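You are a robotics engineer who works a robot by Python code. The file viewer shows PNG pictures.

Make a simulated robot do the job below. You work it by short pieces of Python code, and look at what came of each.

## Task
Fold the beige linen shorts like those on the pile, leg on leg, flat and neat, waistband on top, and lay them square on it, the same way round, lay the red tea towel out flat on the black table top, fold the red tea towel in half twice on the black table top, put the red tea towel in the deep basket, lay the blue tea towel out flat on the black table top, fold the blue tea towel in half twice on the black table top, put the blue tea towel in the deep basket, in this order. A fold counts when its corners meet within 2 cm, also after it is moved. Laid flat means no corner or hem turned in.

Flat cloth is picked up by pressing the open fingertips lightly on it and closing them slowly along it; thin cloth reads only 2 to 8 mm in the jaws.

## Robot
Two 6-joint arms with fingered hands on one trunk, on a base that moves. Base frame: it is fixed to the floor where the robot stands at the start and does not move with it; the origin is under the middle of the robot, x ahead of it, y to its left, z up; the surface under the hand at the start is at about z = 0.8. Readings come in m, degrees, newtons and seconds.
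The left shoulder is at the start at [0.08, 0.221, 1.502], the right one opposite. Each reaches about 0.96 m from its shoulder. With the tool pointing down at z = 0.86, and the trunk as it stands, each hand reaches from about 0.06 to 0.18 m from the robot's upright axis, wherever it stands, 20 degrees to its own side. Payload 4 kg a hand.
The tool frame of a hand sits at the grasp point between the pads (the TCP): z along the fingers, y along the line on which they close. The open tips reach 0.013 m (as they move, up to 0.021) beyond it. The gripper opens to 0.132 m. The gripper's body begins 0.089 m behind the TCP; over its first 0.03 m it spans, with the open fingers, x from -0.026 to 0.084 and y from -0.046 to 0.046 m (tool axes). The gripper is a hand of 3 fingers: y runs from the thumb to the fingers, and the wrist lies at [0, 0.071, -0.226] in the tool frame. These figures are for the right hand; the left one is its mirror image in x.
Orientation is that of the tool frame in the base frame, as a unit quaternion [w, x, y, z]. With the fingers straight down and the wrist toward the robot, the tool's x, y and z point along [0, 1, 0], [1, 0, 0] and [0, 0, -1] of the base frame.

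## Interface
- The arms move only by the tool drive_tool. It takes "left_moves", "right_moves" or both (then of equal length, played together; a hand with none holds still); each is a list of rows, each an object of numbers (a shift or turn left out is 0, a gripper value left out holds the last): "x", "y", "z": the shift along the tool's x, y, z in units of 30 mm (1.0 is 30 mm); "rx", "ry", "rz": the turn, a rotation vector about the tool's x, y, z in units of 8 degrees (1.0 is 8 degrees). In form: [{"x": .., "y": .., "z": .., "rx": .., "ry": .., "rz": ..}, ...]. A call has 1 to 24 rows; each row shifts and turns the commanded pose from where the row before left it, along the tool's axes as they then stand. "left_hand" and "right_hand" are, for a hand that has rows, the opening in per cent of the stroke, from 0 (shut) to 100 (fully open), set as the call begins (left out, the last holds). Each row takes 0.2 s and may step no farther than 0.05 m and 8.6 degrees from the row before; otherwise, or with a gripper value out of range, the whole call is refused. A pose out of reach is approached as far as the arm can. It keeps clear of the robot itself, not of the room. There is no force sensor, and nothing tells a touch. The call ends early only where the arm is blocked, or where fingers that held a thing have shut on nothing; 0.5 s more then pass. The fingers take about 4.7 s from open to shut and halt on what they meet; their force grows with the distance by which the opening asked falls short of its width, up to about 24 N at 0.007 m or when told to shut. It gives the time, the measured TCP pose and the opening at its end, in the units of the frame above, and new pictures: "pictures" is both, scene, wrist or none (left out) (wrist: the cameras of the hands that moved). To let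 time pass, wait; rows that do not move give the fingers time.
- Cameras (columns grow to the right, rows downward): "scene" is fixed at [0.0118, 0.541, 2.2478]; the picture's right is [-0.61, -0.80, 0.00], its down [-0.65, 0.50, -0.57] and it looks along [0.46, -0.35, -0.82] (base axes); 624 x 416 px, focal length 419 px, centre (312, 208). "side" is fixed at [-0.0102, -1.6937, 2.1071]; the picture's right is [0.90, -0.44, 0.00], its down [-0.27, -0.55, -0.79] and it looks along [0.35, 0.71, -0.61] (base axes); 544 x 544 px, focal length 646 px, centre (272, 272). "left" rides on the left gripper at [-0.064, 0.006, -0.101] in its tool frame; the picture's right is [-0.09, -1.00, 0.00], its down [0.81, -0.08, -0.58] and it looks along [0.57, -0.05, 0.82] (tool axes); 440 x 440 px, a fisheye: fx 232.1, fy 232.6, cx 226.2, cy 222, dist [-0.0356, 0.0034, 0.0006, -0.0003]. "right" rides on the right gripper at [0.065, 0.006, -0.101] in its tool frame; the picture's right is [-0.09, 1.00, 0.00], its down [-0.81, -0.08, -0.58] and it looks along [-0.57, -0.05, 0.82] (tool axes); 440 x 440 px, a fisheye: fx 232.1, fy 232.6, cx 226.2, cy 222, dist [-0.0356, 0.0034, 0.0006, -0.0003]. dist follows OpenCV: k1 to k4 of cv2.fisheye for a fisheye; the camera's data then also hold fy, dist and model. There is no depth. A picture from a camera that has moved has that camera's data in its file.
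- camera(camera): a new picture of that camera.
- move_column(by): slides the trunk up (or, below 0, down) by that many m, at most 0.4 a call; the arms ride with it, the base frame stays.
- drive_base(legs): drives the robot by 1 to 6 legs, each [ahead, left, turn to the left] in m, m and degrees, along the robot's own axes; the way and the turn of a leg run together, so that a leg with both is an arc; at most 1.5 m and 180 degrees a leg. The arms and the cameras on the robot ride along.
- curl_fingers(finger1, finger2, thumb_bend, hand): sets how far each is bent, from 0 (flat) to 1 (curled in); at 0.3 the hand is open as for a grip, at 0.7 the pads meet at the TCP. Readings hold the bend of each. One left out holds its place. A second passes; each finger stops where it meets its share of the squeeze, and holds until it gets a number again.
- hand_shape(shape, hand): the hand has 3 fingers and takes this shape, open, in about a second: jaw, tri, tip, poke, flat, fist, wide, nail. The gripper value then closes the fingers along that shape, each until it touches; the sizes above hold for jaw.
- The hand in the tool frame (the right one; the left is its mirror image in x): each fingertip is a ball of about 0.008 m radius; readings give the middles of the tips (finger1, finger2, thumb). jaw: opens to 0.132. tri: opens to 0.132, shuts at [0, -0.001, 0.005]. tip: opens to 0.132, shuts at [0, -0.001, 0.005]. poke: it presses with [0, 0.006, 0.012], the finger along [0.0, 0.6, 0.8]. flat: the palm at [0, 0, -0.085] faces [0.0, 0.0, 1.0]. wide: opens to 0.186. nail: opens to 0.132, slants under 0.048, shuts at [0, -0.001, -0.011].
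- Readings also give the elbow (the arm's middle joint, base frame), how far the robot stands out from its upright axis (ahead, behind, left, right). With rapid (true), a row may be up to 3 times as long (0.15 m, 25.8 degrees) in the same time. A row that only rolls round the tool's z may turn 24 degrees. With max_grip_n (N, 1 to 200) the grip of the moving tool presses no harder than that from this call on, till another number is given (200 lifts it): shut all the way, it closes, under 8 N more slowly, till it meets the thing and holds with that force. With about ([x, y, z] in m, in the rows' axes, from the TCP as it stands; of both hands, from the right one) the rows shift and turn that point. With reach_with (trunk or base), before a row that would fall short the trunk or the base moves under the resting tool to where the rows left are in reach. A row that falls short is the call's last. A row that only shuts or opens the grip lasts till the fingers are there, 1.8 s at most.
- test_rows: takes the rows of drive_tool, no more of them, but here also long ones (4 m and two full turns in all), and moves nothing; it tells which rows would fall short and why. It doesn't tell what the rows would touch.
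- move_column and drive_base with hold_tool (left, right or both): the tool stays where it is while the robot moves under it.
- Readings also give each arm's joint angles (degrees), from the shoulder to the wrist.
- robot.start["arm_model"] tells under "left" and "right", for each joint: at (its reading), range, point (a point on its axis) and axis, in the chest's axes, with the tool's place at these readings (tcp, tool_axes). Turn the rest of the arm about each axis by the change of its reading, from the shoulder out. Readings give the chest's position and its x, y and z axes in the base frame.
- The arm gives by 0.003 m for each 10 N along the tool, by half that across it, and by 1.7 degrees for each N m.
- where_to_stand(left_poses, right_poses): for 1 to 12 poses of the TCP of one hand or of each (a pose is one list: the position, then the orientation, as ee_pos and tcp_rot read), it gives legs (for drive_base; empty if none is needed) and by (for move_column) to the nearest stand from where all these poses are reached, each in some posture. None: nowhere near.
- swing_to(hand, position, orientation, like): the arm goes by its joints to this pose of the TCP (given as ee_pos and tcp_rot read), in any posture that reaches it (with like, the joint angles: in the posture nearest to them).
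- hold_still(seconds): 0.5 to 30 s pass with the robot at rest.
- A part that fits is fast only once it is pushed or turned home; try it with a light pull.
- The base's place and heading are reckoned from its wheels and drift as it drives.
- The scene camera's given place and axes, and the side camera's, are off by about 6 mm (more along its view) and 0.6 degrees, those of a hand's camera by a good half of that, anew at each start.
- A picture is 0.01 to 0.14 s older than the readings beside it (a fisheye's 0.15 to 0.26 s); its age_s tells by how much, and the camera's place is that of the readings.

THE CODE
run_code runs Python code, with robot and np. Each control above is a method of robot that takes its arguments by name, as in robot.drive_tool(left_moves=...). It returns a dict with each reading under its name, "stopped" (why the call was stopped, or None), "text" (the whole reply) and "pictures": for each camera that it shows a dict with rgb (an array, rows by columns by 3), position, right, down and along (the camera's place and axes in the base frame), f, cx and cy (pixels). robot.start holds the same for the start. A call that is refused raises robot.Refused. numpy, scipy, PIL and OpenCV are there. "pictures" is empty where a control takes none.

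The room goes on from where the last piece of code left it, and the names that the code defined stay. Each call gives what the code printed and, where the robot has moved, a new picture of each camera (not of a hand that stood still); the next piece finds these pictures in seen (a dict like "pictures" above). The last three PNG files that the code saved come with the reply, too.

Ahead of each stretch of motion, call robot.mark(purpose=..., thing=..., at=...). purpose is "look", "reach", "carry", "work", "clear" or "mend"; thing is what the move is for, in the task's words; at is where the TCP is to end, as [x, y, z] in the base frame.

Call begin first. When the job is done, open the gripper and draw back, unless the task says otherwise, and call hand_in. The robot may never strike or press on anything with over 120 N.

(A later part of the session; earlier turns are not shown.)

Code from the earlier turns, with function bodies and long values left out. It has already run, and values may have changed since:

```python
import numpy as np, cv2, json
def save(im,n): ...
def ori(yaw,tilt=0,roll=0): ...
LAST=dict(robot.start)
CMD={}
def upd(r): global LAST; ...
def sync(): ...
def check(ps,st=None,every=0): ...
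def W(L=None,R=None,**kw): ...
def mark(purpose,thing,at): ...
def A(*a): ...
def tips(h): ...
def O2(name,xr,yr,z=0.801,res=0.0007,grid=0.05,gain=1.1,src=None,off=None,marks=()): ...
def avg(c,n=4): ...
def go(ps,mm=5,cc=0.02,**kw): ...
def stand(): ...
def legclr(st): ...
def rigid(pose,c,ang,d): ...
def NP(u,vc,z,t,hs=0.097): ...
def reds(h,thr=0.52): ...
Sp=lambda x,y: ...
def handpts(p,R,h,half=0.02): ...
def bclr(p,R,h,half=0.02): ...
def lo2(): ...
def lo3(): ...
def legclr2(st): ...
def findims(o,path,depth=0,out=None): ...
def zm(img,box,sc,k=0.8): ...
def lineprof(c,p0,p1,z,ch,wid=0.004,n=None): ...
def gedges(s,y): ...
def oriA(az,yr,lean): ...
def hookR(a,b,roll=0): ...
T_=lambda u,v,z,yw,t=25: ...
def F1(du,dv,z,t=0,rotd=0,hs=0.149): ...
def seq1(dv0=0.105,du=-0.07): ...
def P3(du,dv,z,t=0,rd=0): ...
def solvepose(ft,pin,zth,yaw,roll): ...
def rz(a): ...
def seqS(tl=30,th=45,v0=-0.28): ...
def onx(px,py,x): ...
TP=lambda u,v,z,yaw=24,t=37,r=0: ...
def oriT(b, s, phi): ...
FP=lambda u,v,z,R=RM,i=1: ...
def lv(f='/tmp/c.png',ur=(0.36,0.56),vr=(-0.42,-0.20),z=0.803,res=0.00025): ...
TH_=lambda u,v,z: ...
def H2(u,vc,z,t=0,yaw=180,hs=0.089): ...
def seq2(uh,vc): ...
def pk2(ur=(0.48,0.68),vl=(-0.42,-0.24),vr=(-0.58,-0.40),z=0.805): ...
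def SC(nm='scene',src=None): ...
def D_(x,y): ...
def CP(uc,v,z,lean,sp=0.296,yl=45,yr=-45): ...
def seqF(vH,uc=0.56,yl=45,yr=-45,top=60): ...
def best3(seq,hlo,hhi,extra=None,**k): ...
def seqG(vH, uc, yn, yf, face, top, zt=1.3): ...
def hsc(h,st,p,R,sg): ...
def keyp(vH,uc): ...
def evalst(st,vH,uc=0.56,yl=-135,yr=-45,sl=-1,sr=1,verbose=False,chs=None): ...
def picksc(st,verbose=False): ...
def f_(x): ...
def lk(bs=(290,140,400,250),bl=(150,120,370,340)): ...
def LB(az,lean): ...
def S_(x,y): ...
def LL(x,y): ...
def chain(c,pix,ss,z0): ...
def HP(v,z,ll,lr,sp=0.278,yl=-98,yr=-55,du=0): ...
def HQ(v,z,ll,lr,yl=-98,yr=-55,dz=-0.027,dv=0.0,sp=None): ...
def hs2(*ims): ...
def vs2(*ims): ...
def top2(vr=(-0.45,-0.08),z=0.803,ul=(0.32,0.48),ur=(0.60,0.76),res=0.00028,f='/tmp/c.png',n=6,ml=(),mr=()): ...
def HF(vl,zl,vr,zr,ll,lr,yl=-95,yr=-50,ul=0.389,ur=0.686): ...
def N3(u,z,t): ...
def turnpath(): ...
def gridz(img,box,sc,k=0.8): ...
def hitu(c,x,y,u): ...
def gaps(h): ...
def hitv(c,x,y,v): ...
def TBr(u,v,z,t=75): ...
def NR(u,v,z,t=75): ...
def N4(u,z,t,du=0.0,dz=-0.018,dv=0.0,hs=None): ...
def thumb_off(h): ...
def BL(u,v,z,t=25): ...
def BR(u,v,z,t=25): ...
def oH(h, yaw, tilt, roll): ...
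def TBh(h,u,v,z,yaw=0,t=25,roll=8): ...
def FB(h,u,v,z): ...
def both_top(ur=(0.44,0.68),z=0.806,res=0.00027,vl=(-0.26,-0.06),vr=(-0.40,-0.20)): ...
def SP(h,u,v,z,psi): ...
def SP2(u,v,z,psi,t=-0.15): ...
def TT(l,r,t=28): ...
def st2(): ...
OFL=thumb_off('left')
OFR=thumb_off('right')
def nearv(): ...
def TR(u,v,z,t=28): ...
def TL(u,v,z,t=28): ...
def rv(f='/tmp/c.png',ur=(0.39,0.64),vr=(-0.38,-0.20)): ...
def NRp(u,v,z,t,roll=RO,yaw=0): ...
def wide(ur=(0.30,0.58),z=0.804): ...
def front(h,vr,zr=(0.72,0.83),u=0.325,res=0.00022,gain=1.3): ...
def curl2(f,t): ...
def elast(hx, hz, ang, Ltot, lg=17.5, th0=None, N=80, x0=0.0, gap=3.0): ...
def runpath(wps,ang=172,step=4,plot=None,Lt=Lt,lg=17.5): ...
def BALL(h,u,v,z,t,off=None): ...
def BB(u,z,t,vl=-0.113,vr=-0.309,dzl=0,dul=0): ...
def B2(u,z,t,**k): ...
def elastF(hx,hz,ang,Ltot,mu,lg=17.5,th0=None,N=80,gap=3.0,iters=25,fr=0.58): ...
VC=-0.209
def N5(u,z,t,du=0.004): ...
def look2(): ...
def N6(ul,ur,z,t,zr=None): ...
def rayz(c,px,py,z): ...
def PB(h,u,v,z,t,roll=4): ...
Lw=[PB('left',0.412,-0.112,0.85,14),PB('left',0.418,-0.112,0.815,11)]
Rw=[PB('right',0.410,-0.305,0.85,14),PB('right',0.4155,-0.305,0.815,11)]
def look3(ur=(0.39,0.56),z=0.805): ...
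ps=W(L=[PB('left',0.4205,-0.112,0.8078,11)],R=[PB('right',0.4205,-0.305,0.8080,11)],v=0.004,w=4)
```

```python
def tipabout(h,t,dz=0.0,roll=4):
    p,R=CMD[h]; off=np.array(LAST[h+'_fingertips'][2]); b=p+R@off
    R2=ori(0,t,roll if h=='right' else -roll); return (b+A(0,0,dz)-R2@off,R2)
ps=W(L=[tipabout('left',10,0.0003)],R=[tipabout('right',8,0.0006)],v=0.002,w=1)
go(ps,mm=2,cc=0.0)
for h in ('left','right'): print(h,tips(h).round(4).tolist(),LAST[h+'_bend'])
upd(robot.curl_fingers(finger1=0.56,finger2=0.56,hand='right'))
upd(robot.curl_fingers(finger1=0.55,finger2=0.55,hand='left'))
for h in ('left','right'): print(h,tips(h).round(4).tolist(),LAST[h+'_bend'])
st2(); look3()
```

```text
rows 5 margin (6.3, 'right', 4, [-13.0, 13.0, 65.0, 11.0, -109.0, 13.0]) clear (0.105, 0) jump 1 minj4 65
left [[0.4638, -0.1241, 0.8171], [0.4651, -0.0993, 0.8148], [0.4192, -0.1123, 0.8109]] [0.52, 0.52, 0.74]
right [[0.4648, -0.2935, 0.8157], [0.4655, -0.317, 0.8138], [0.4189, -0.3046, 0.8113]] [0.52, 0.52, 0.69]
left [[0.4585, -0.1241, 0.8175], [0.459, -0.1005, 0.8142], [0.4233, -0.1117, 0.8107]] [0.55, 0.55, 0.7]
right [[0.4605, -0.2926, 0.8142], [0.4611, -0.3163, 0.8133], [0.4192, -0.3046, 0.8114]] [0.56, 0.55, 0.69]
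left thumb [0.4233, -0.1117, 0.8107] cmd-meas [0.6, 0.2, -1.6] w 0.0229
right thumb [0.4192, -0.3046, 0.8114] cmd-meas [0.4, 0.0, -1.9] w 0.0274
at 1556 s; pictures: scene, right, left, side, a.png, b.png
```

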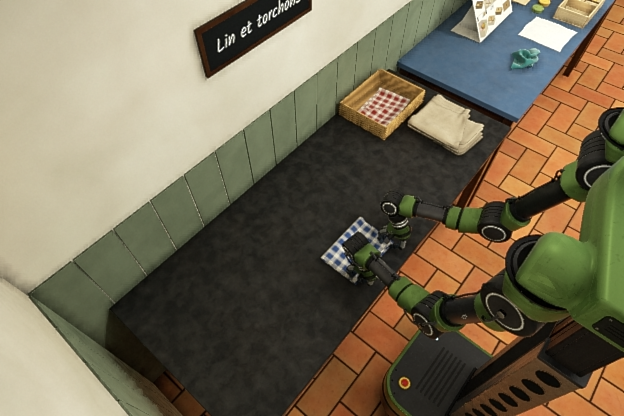

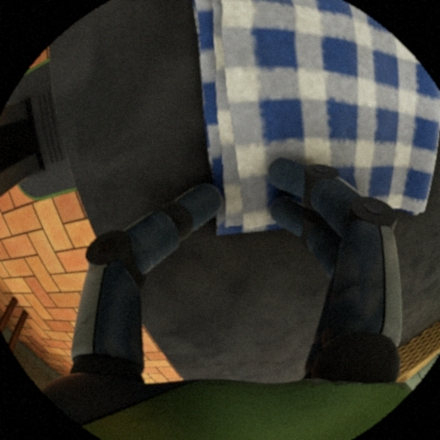

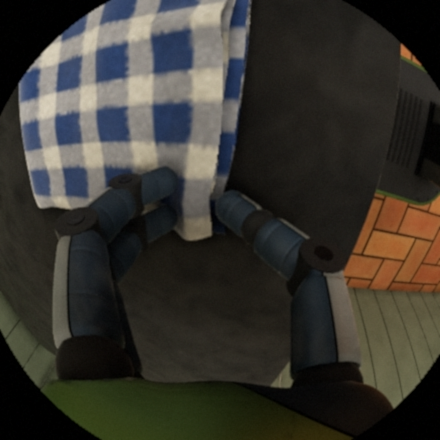

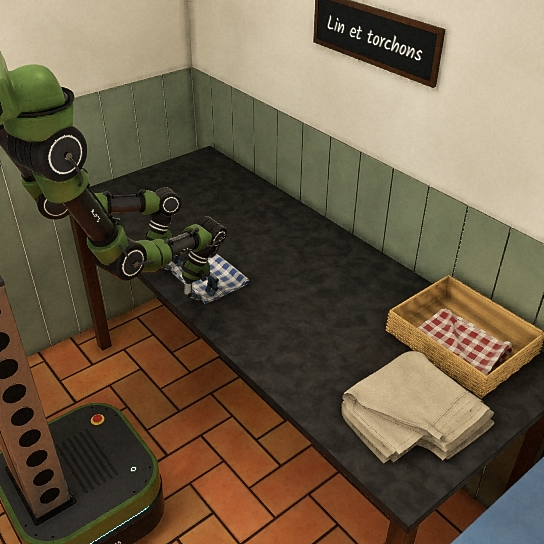

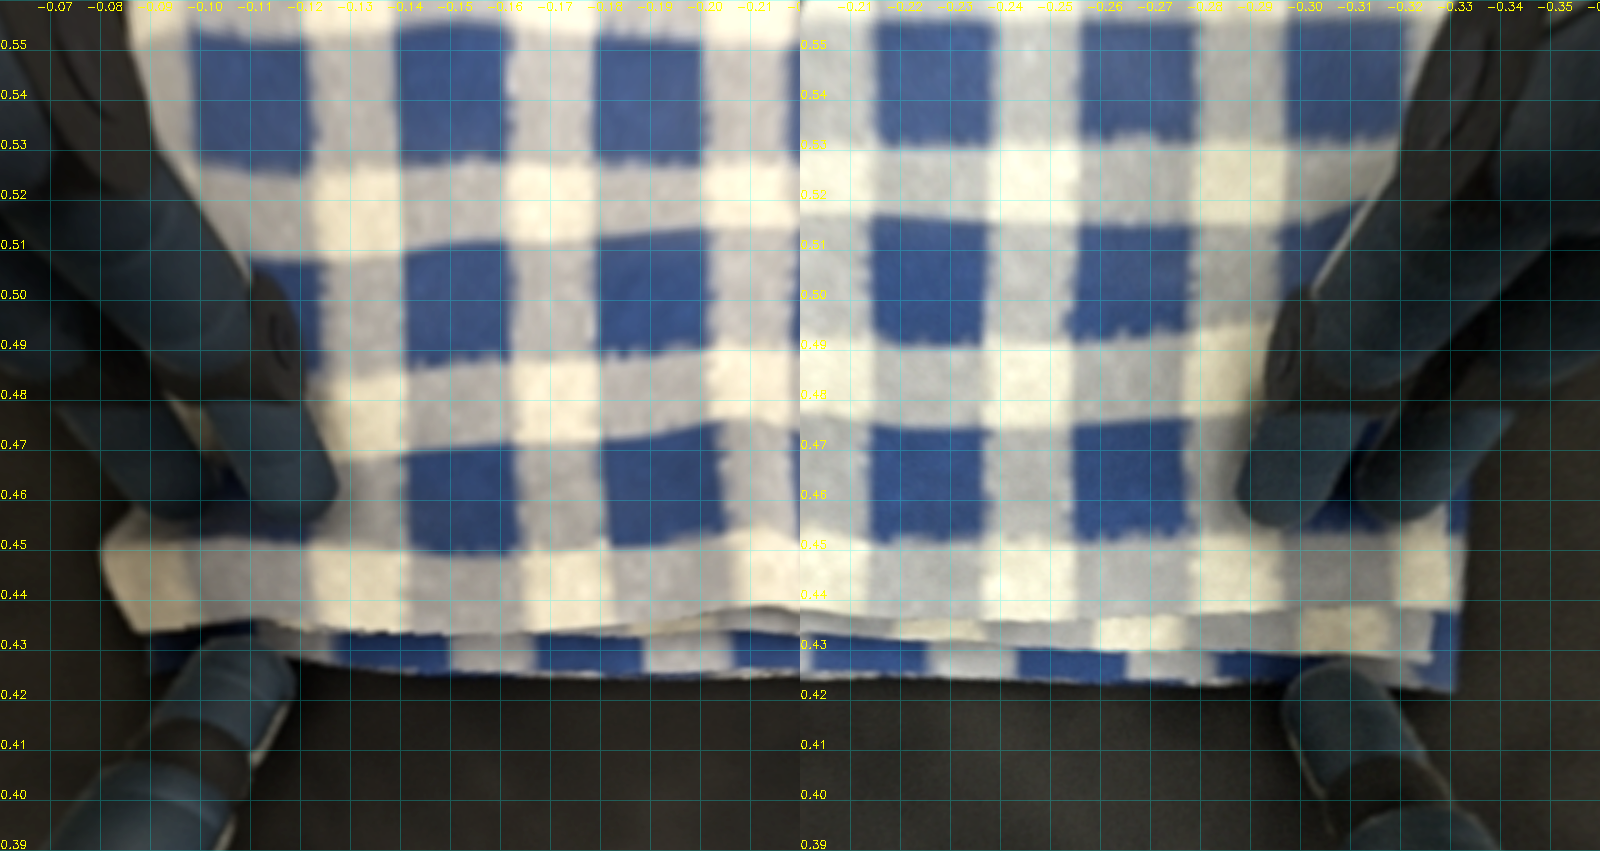

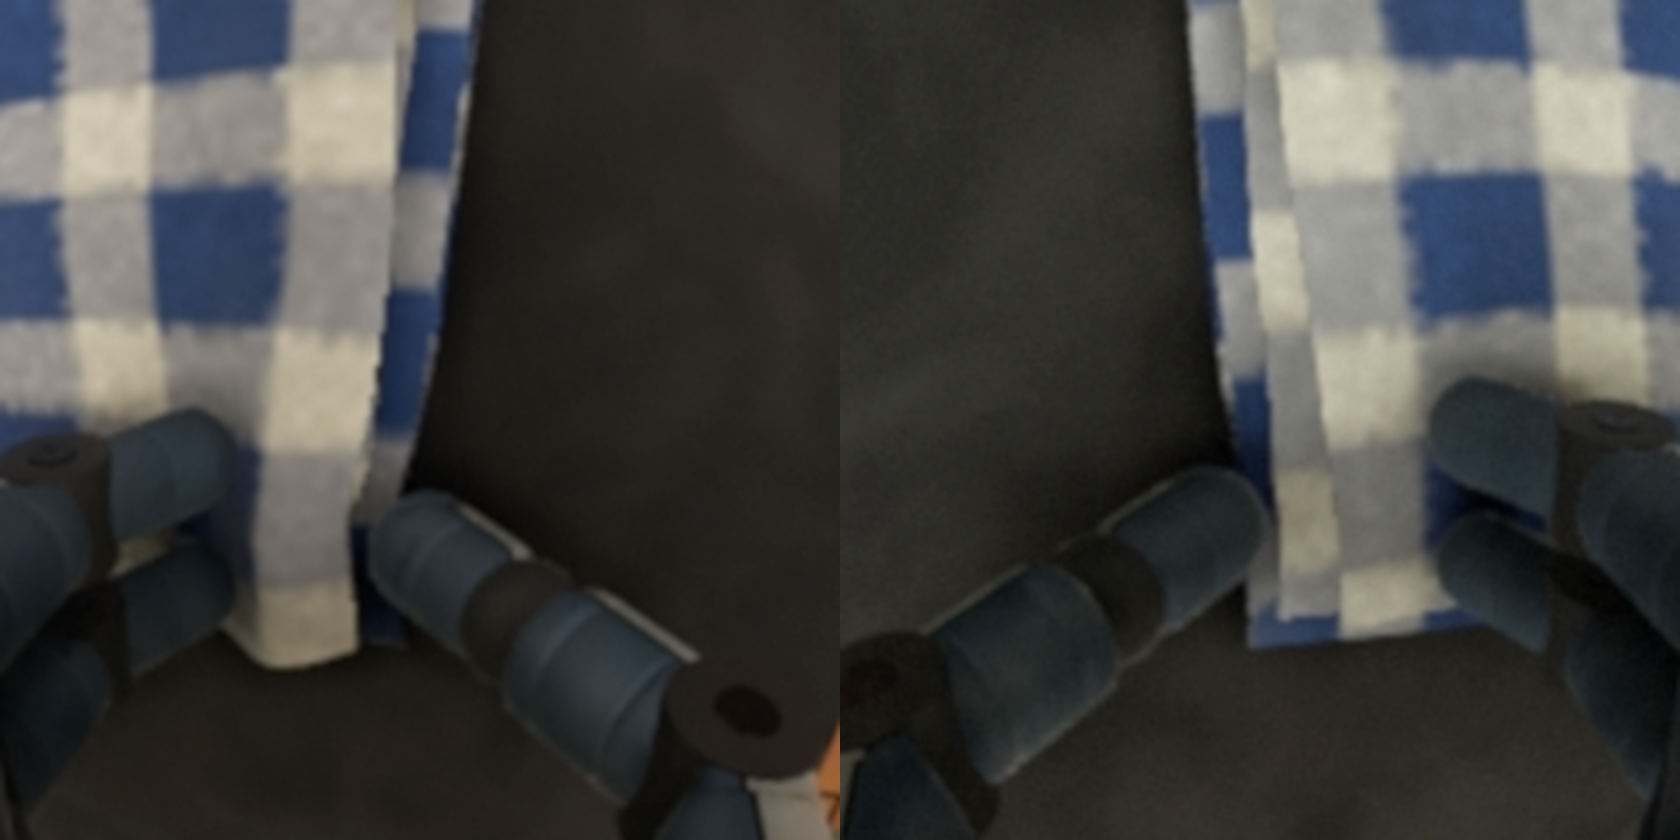

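```python
upd(robot.curl_fingers(finger1=0.605,finger2=0.605,hand='right'))
for h in ('right',): print(h,tips(h).round(4).tolist(),LAST[h+'_bend'])
st2(); look3()
```

```text
right [[0.4532, -0.2935, 0.8142], [0.4565, -0.3173, 0.8123], [0.418, -0.3054, 0.8106]] [0.6, 0.58, 0.69]
left thumb [0.4237, -0.112, 0.811] cmd-meas [0.2, 0.1, -0.5] w 0.0222
right thumb [0.418, -0.3054, 0.8106] cmd-meas [-0.3, 0.1, -2.3] w 0.0214
at 1557 s; pictures: scene, right, left, side, a.png, b.png
```

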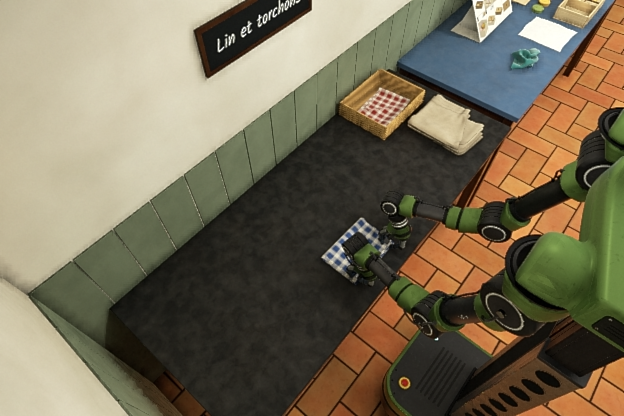

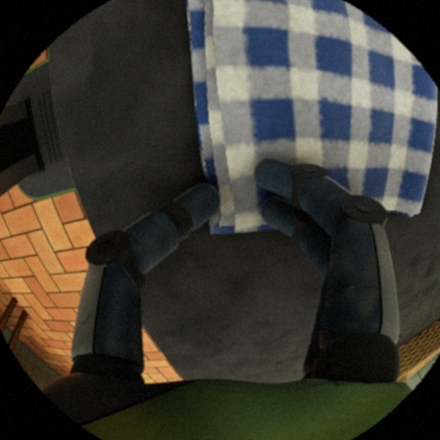

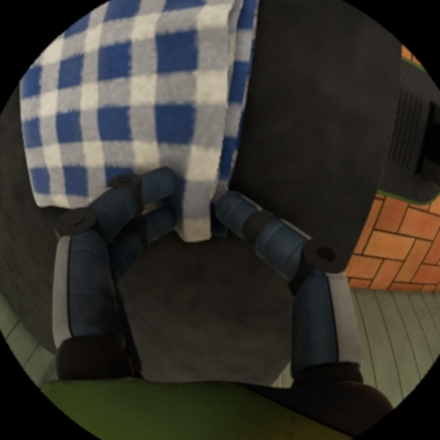

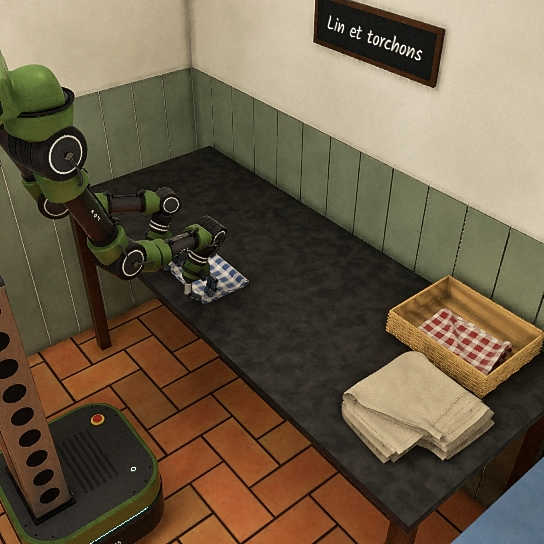

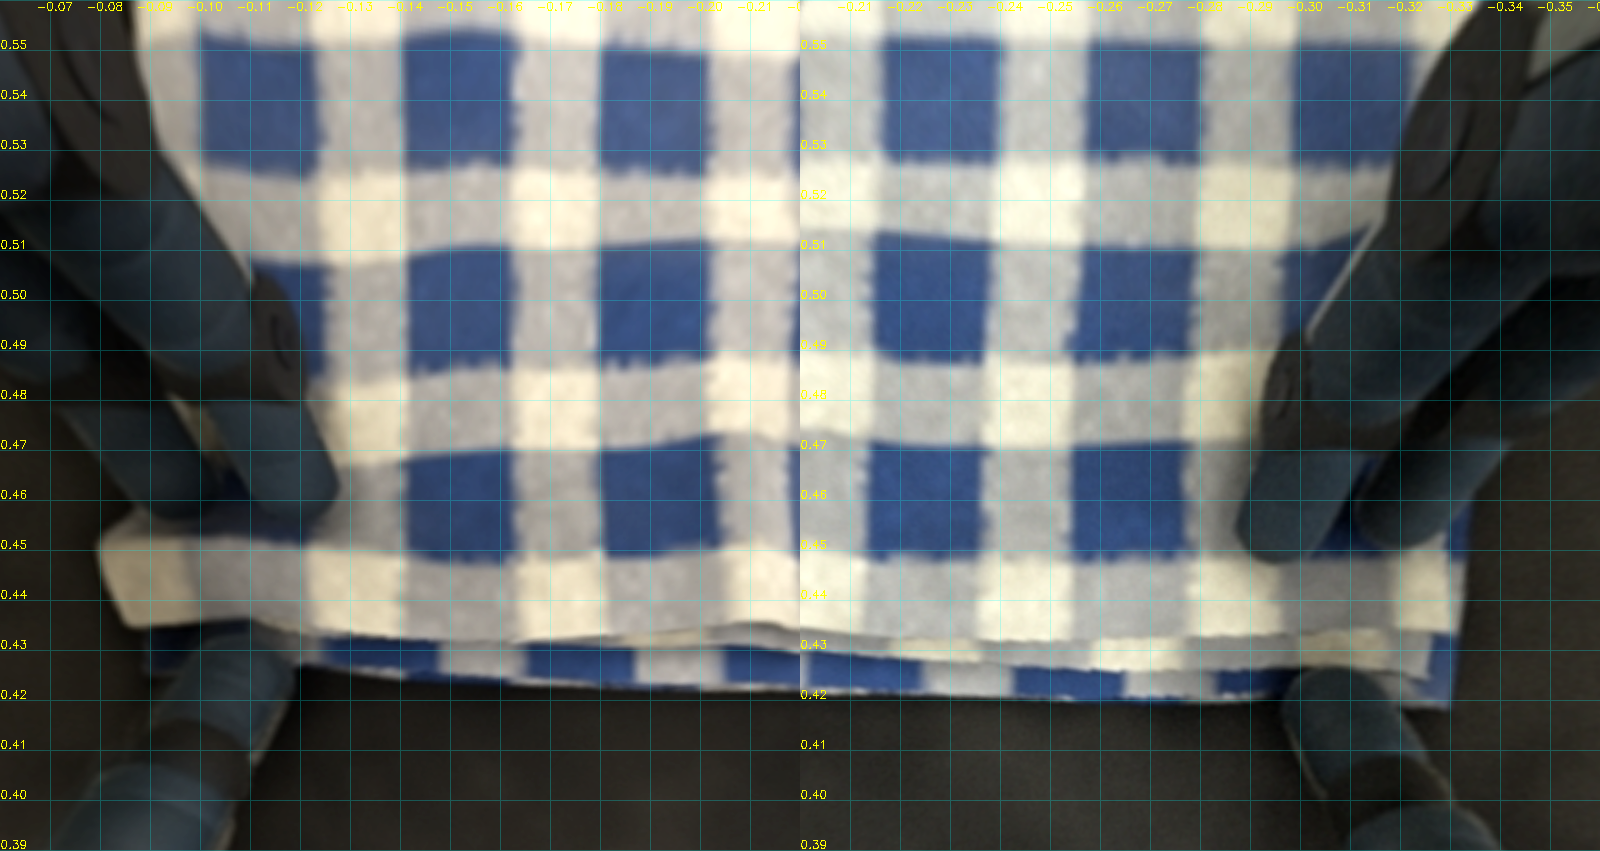

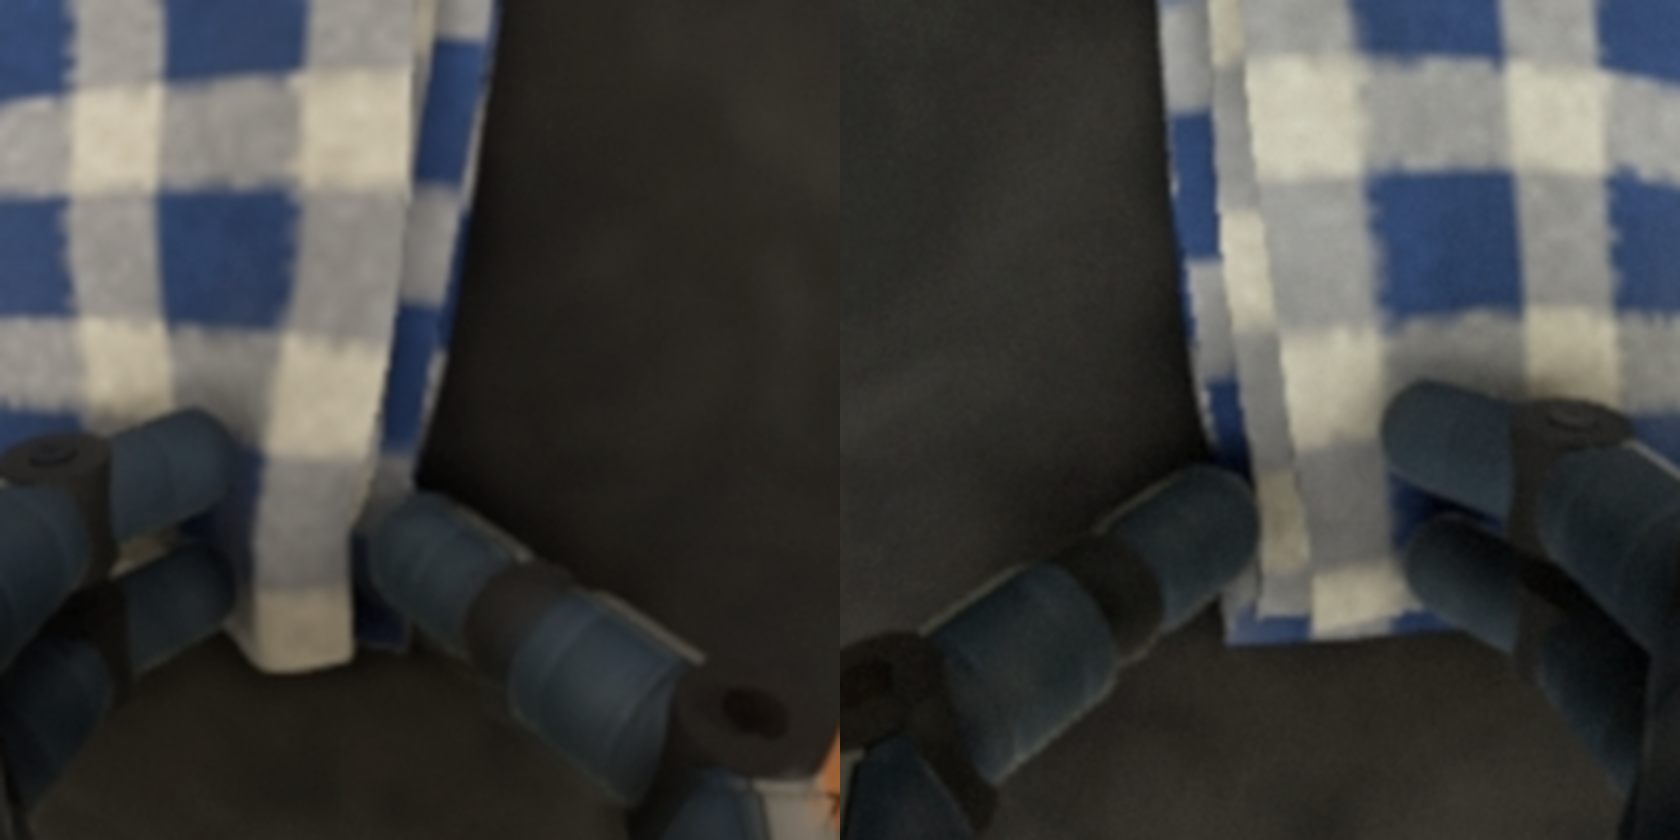

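```python
upd(robot.curl_fingers(finger1=0.645,finger2=0.645,hand='right'))
for h in ('right',): print(h,tips(h).round(4).tolist(),LAST[h+'_bend'])
st2(); look3()
save(zm(seen['side']['rgb'],(185,255,255,310),14,0.9),'/tmp/c.png')
```

```text
right [[0.4469, -0.2927, 0.8147], [0.4519, -0.3163, 0.8123], [0.4192, -0.3043, 0.8113]] [0.64, 0.61, 0.69]
left thumb [0.414, -0.1118, 0.8108] cmd-meas [0.2, 0.1, -0.5] w 0.0306
right thumb [0.4192, -0.3043, 0.8113] cmd-meas [-0.9, -0.1, -3.1] w 0.0155
at 1559 s; pictures: scene, right, left, side, a.png, b.png, c.png
```

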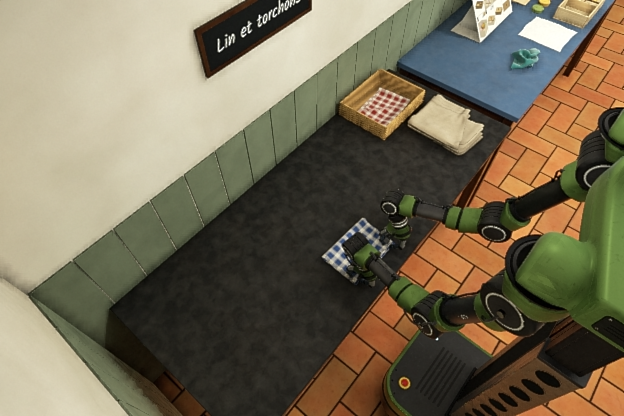

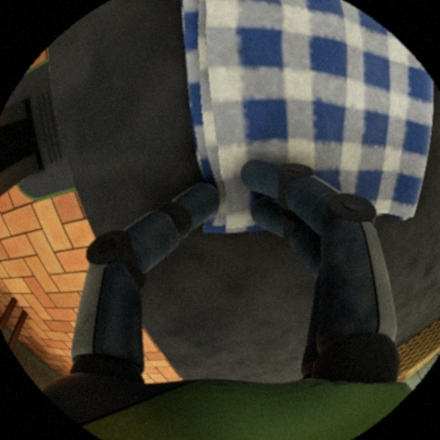

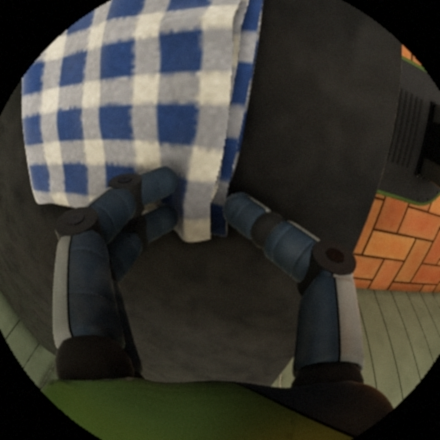

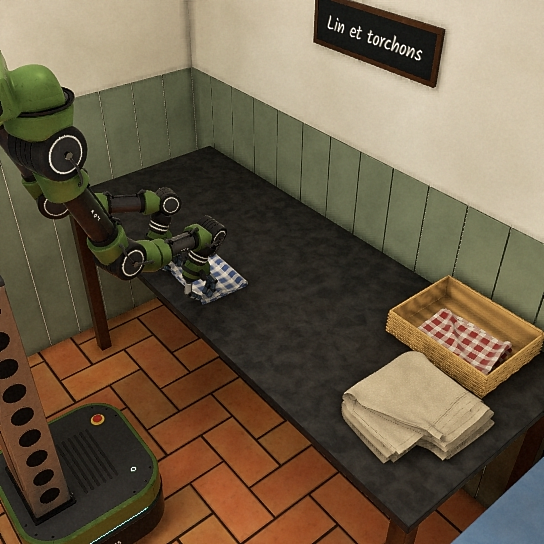

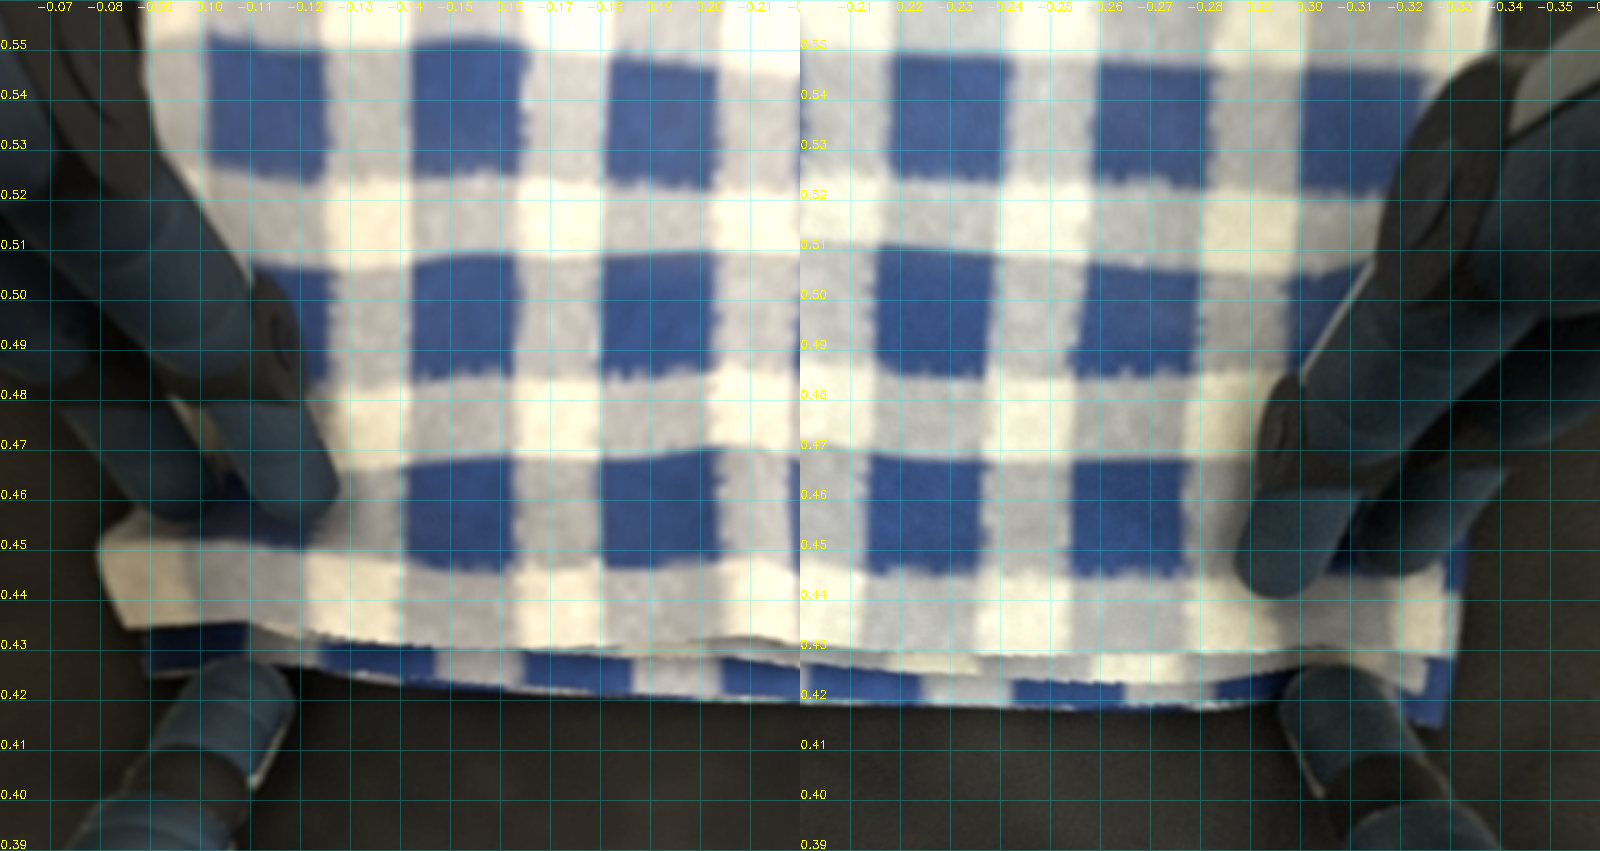

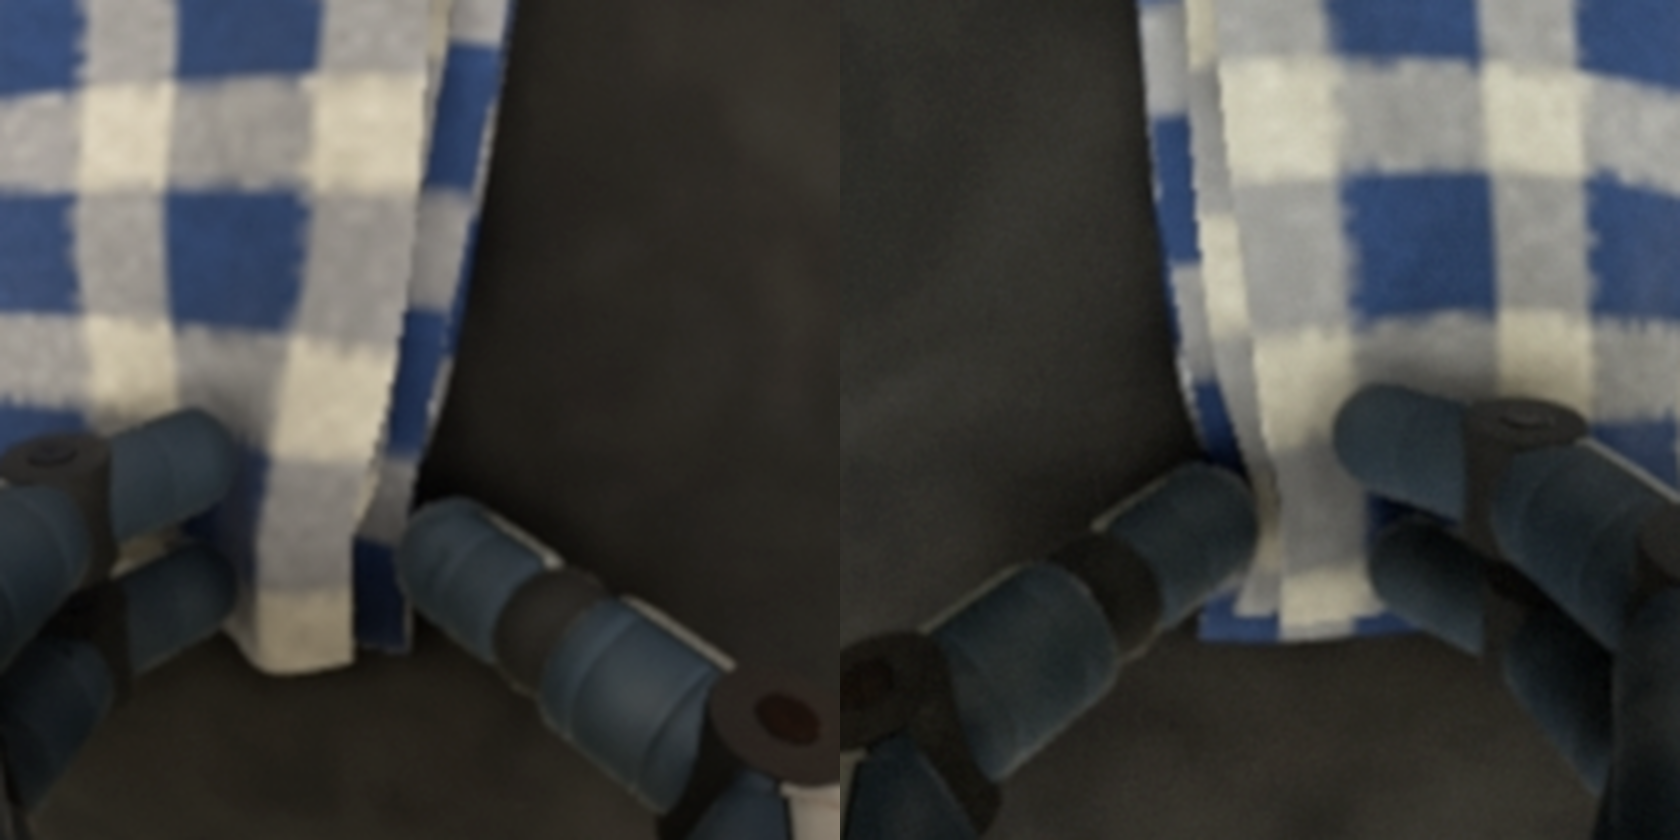

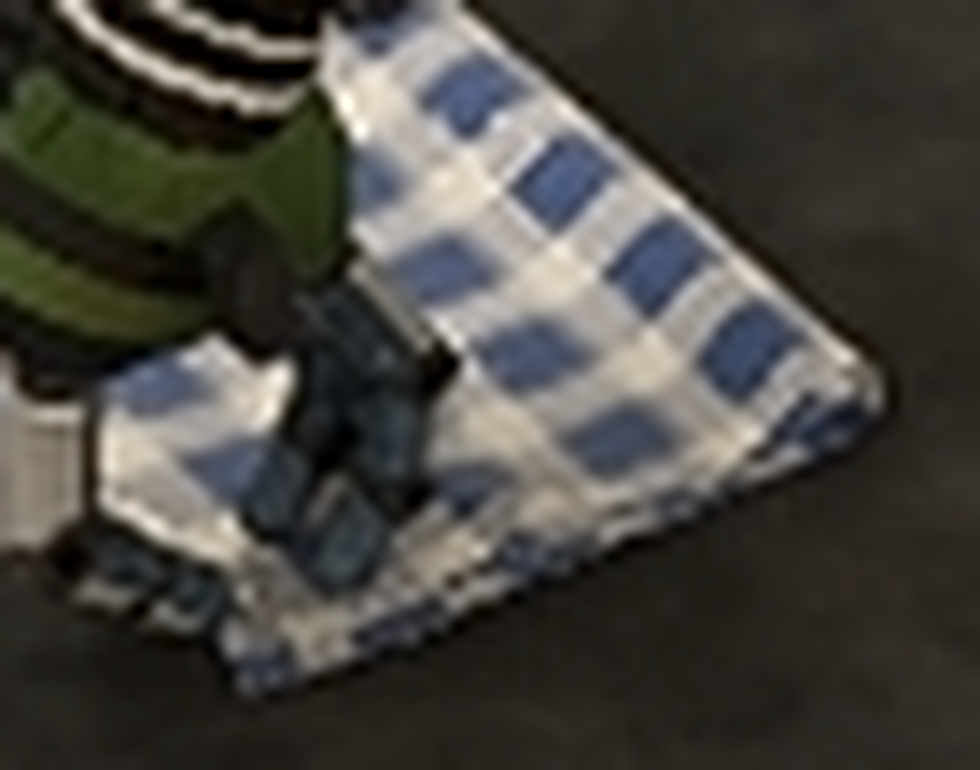

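```python
mark('clear','blue tea towel',A(0.43,VC,0.85))
def up(h,dz,t,du=0.0,roll=4):
    p,R=tipabout(h,t,dz,roll); return (p+A(du,0,0),R)
ps=W(L=[up('left',0.010,13),up('left',0.034,20,-0.004,6)],R=[up('right',0.010,12,-0.001),up('right',0.034,20,-0.004,6)],v=0.006,w=2.5)
go(ps,mm=2,cc=0.0)
for h in ('left','right'): print(h,tips(h).round(4).tolist(),LAST[h+'_bend'])
look3((0.39,0.56))
save(np.hstack([zm(seen['side']['rgb'],(175,240,255,310),11,0.9),zm(seen['scene']['rgb'],(320,215,400,285),11,0.9)]),'/tmp/c.png')
```

```text
rows 8 margin (6.6, 'right', 0, [-14.0, 12.0, 67.0, 10.0, -108.0, 13.0]) clear (0.105, 0) jump 4 minj4 67
left [[0.4531, -0.1242, 0.8581], [0.454, -0.1004, 0.8549], [0.4163, -0.1125, 0.8447]] [0.55, 0.55, 0.72]
right [[0.4405, -0.2929, 0.8515], [0.4417, -0.3167, 0.8486], [0.4125, -0.3045, 0.8402]] [0.64, 0.64, 0.69]
at 1561 s; pictures: scene, right, left, side, a.png, b.png, c.png
```

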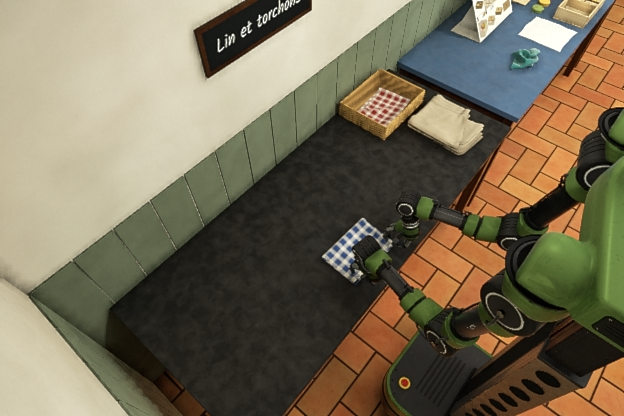

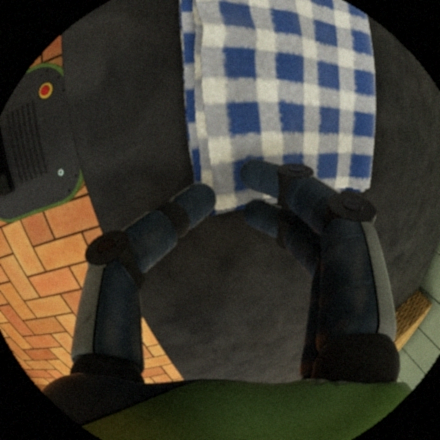

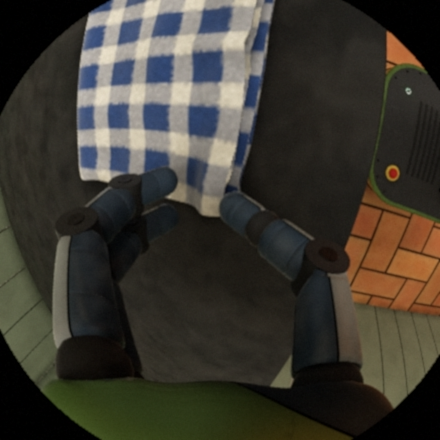

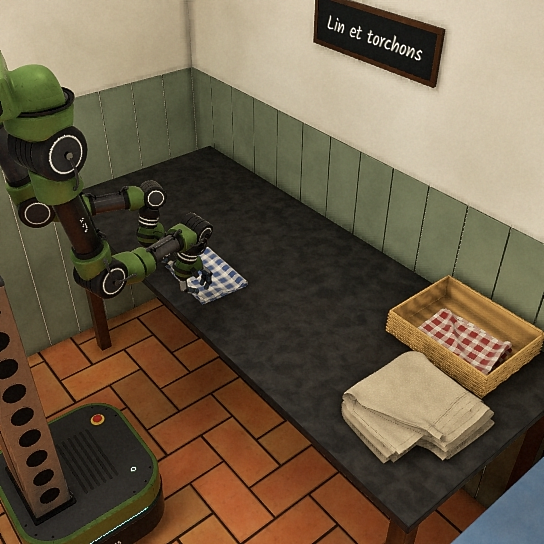

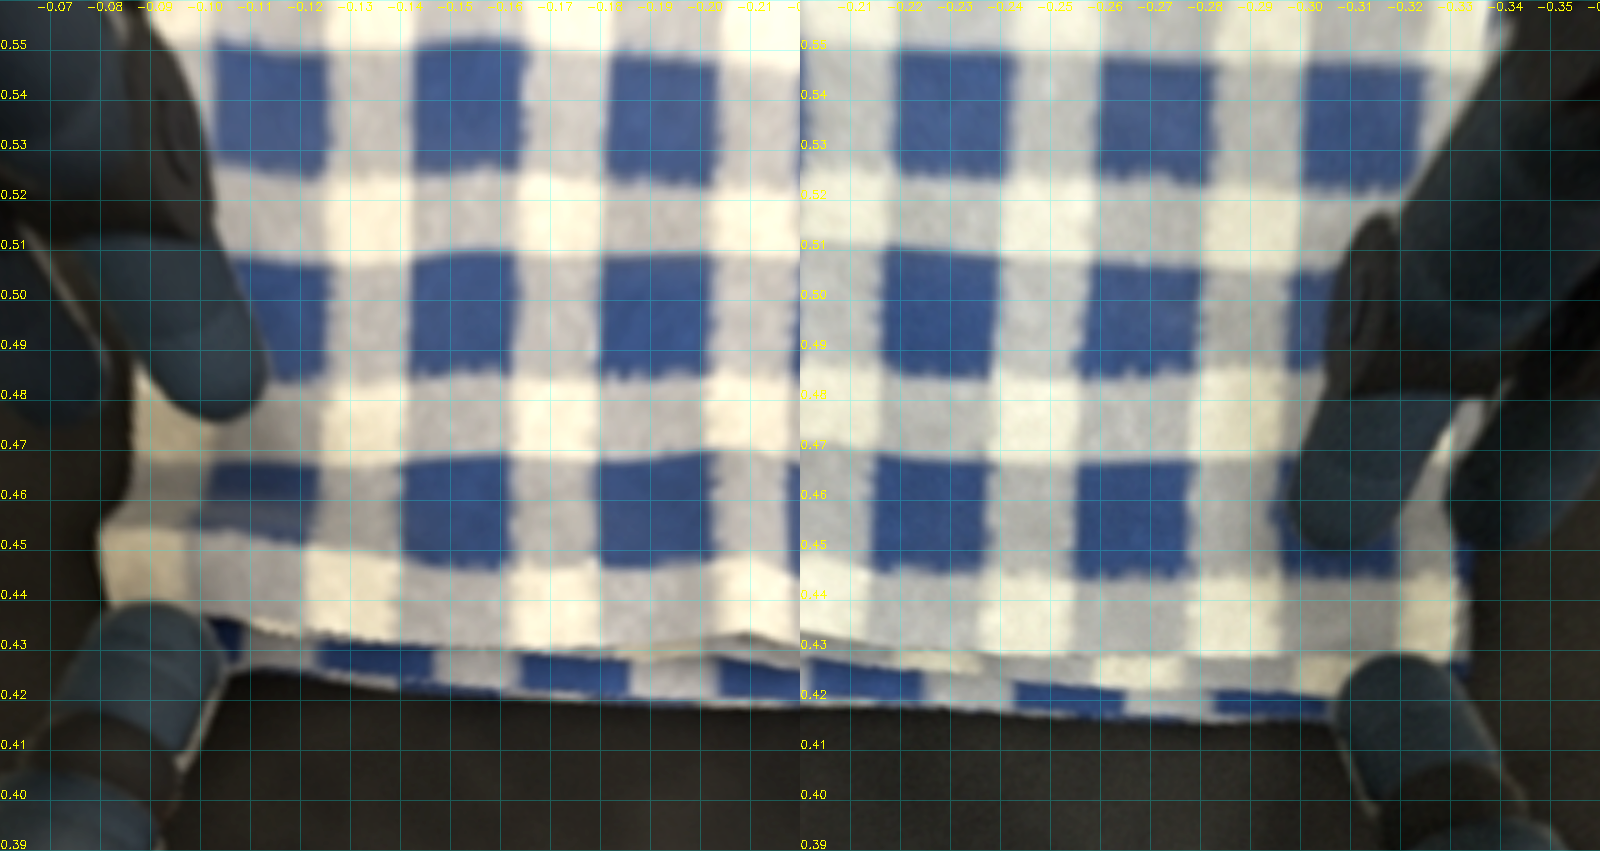

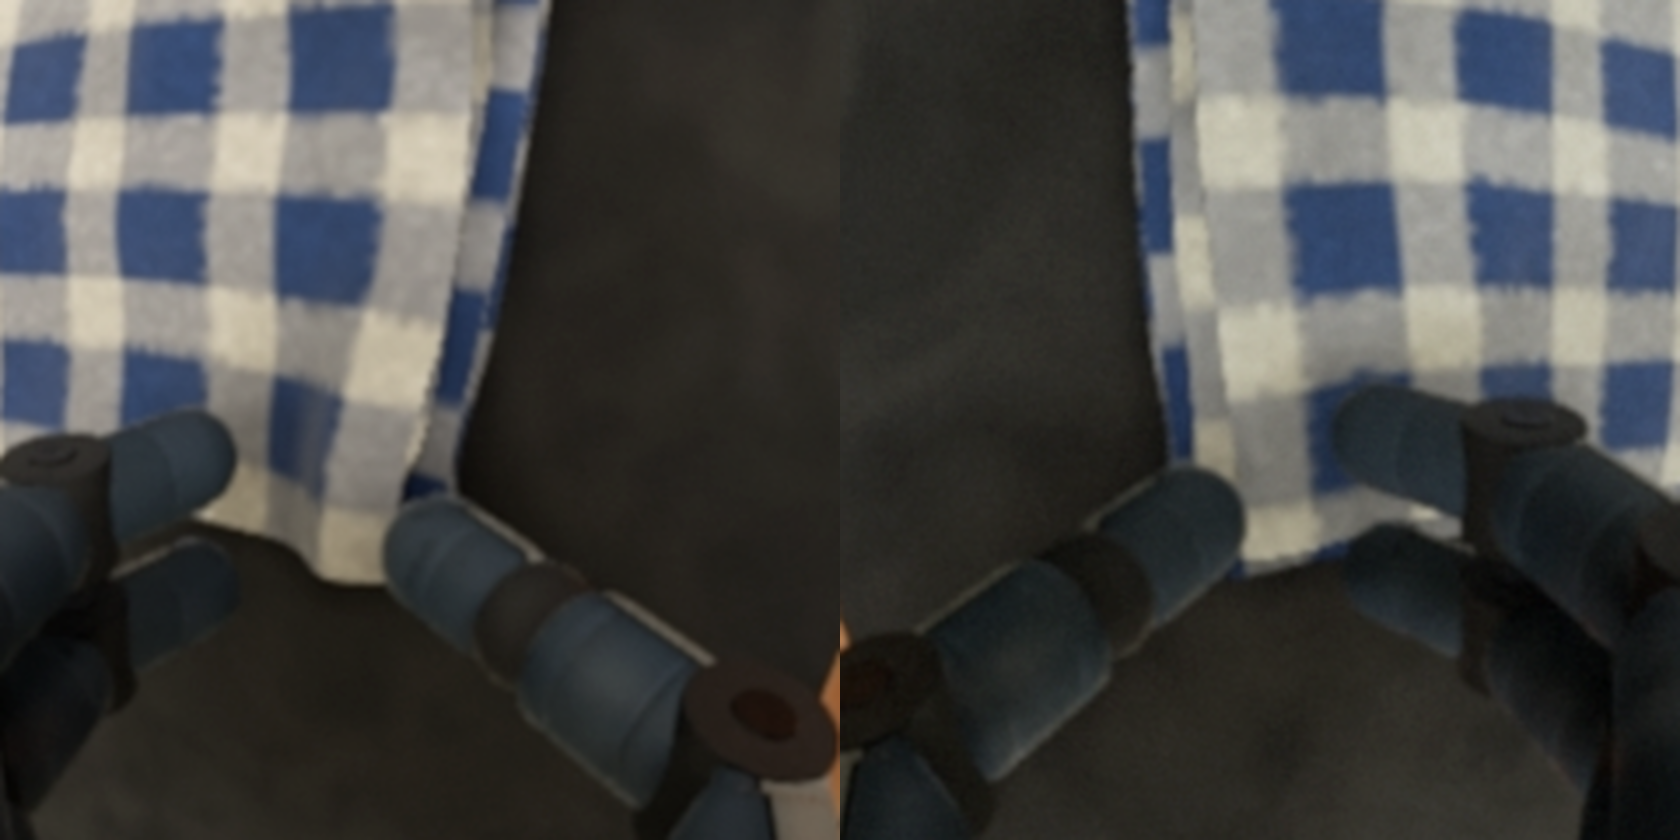

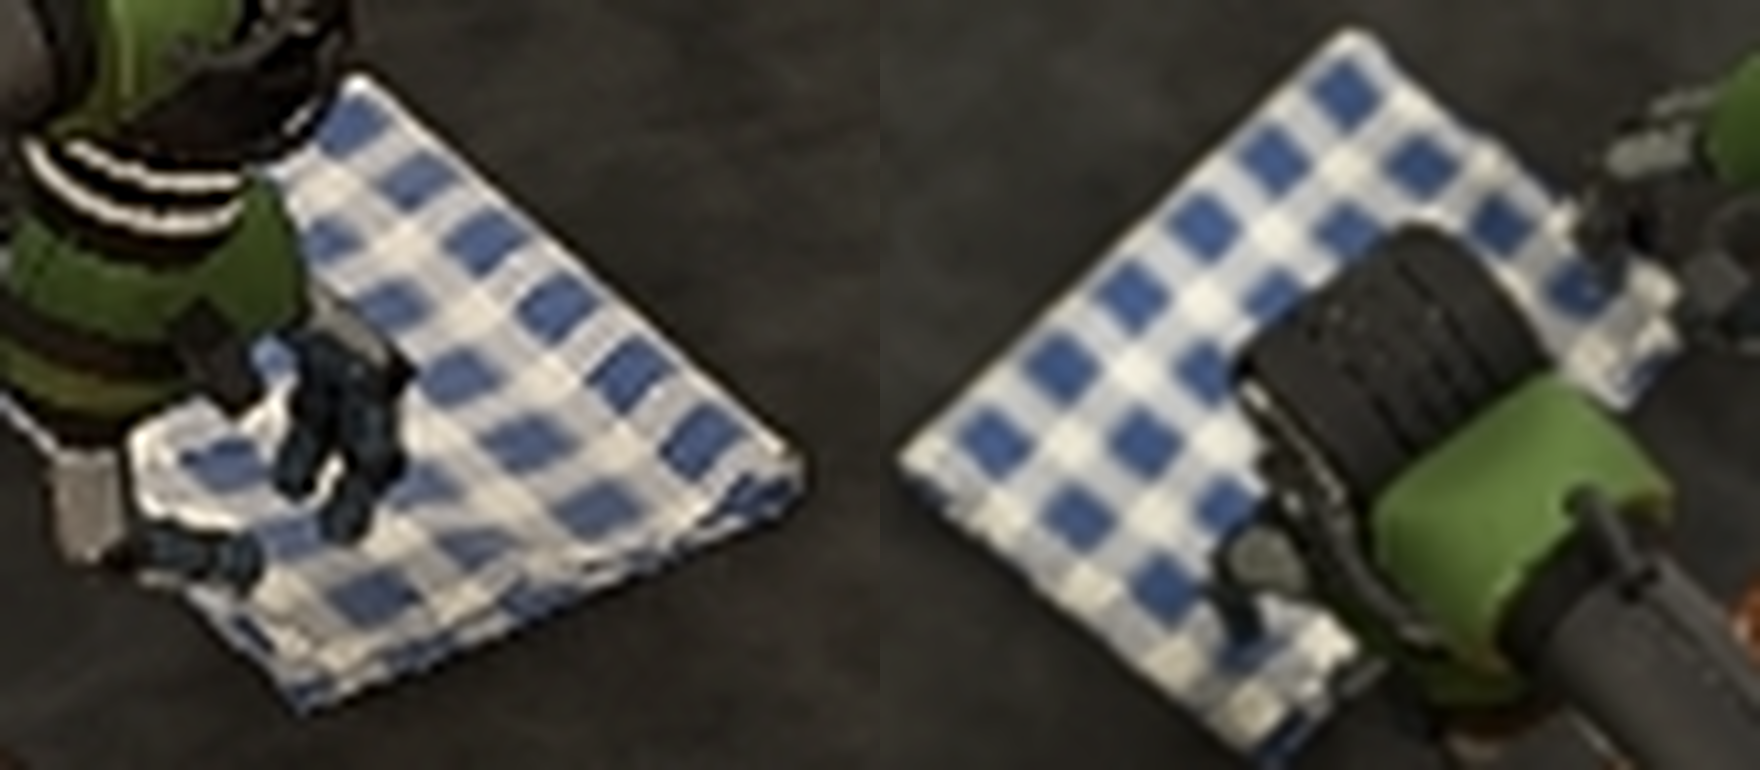

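```python
print(OFL,OFR)
mark('reach','blue tea towel',A(0.55,VC,0.85))
Lw=[TL(0.43,-0.118,0.85,25),TL(0.485,-0.124,0.845,28),TL(0.499,-0.125,0.826,28)]
Rw=[TR(0.425,-0.299,0.85,25),TR(0.476,-0.293,0.845,28),TR(0.490,-0.292,0.826,28)]
ps=W(L=Lw,R=Rw,v=0.009,w=2)
check(ps,every=6)
```

```text
[-0.0006 -0.0654  0.0048] [-5.29852299e-18 -6.61000000e-02  4.30000000e-03]
0 {'left': [-15.0, 3.0, 85.0, 10.0, -106.0, 13.0], 'right': [-14.0, 3.0, 85.0, 10.0, -106.0, 12.0]} 0.121
6 {'left': [-13.0, 8.0, 84.0, 10.0, -106.0, 11.0], 'right': [-13.0, 7.0, 85.0, 10.0, -106.0, 11.0]} 0.116
12 {'left': [-13.0, 14.0, 76.0, 9.0, -101.0, 9.0], 'right': [-12.0, 13.0, 78.0, 9.0, -102.0, 9.0]} 0.105
18 {'left': [-12.0, 20.0, 64.0, 9.0, -94.0, 8.0], 'right': [-12.0, 18.0, 67.0, 9.0, -95.0, 8.0]} 0.099
rows 19 margin (8.3, 'right', 3, [-14.0, 5.0, 85.0, 10.0, -107.0, 12.0]) clear (0.099, 16) jump 3 minj4 64
at 1561 s; pictures: none, as the robot has not moved
```

```python
go(ps,mm=3,cc=0.0,lh=85,rh=85)
for h in ('left','right'): print(h,tips(h).round(4).tolist(),LAST[h+'_grip_width'])
look3((0.39,0.56))
```

```text
rows 19 margin (8.3, 'right', 3, [-14.0, 5.0, 85.0, 10.0, -107.0, 12.0]) clear (0.099, 16) jump 3 minj4 64
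left [[0.6127, -0.1368, 0.8882], [0.6129, -0.1127, 0.8856], [0.4991, -0.1252, 0.8278]] 0.1117
right [[0.6043, -0.2812, 0.8871], [0.6066, -0.3049, 0.8841], [0.4909, -0.2922, 0.8268]] 0.1122
at 1566 s; pictures: scene, right, left, side, a.png, b.png
```

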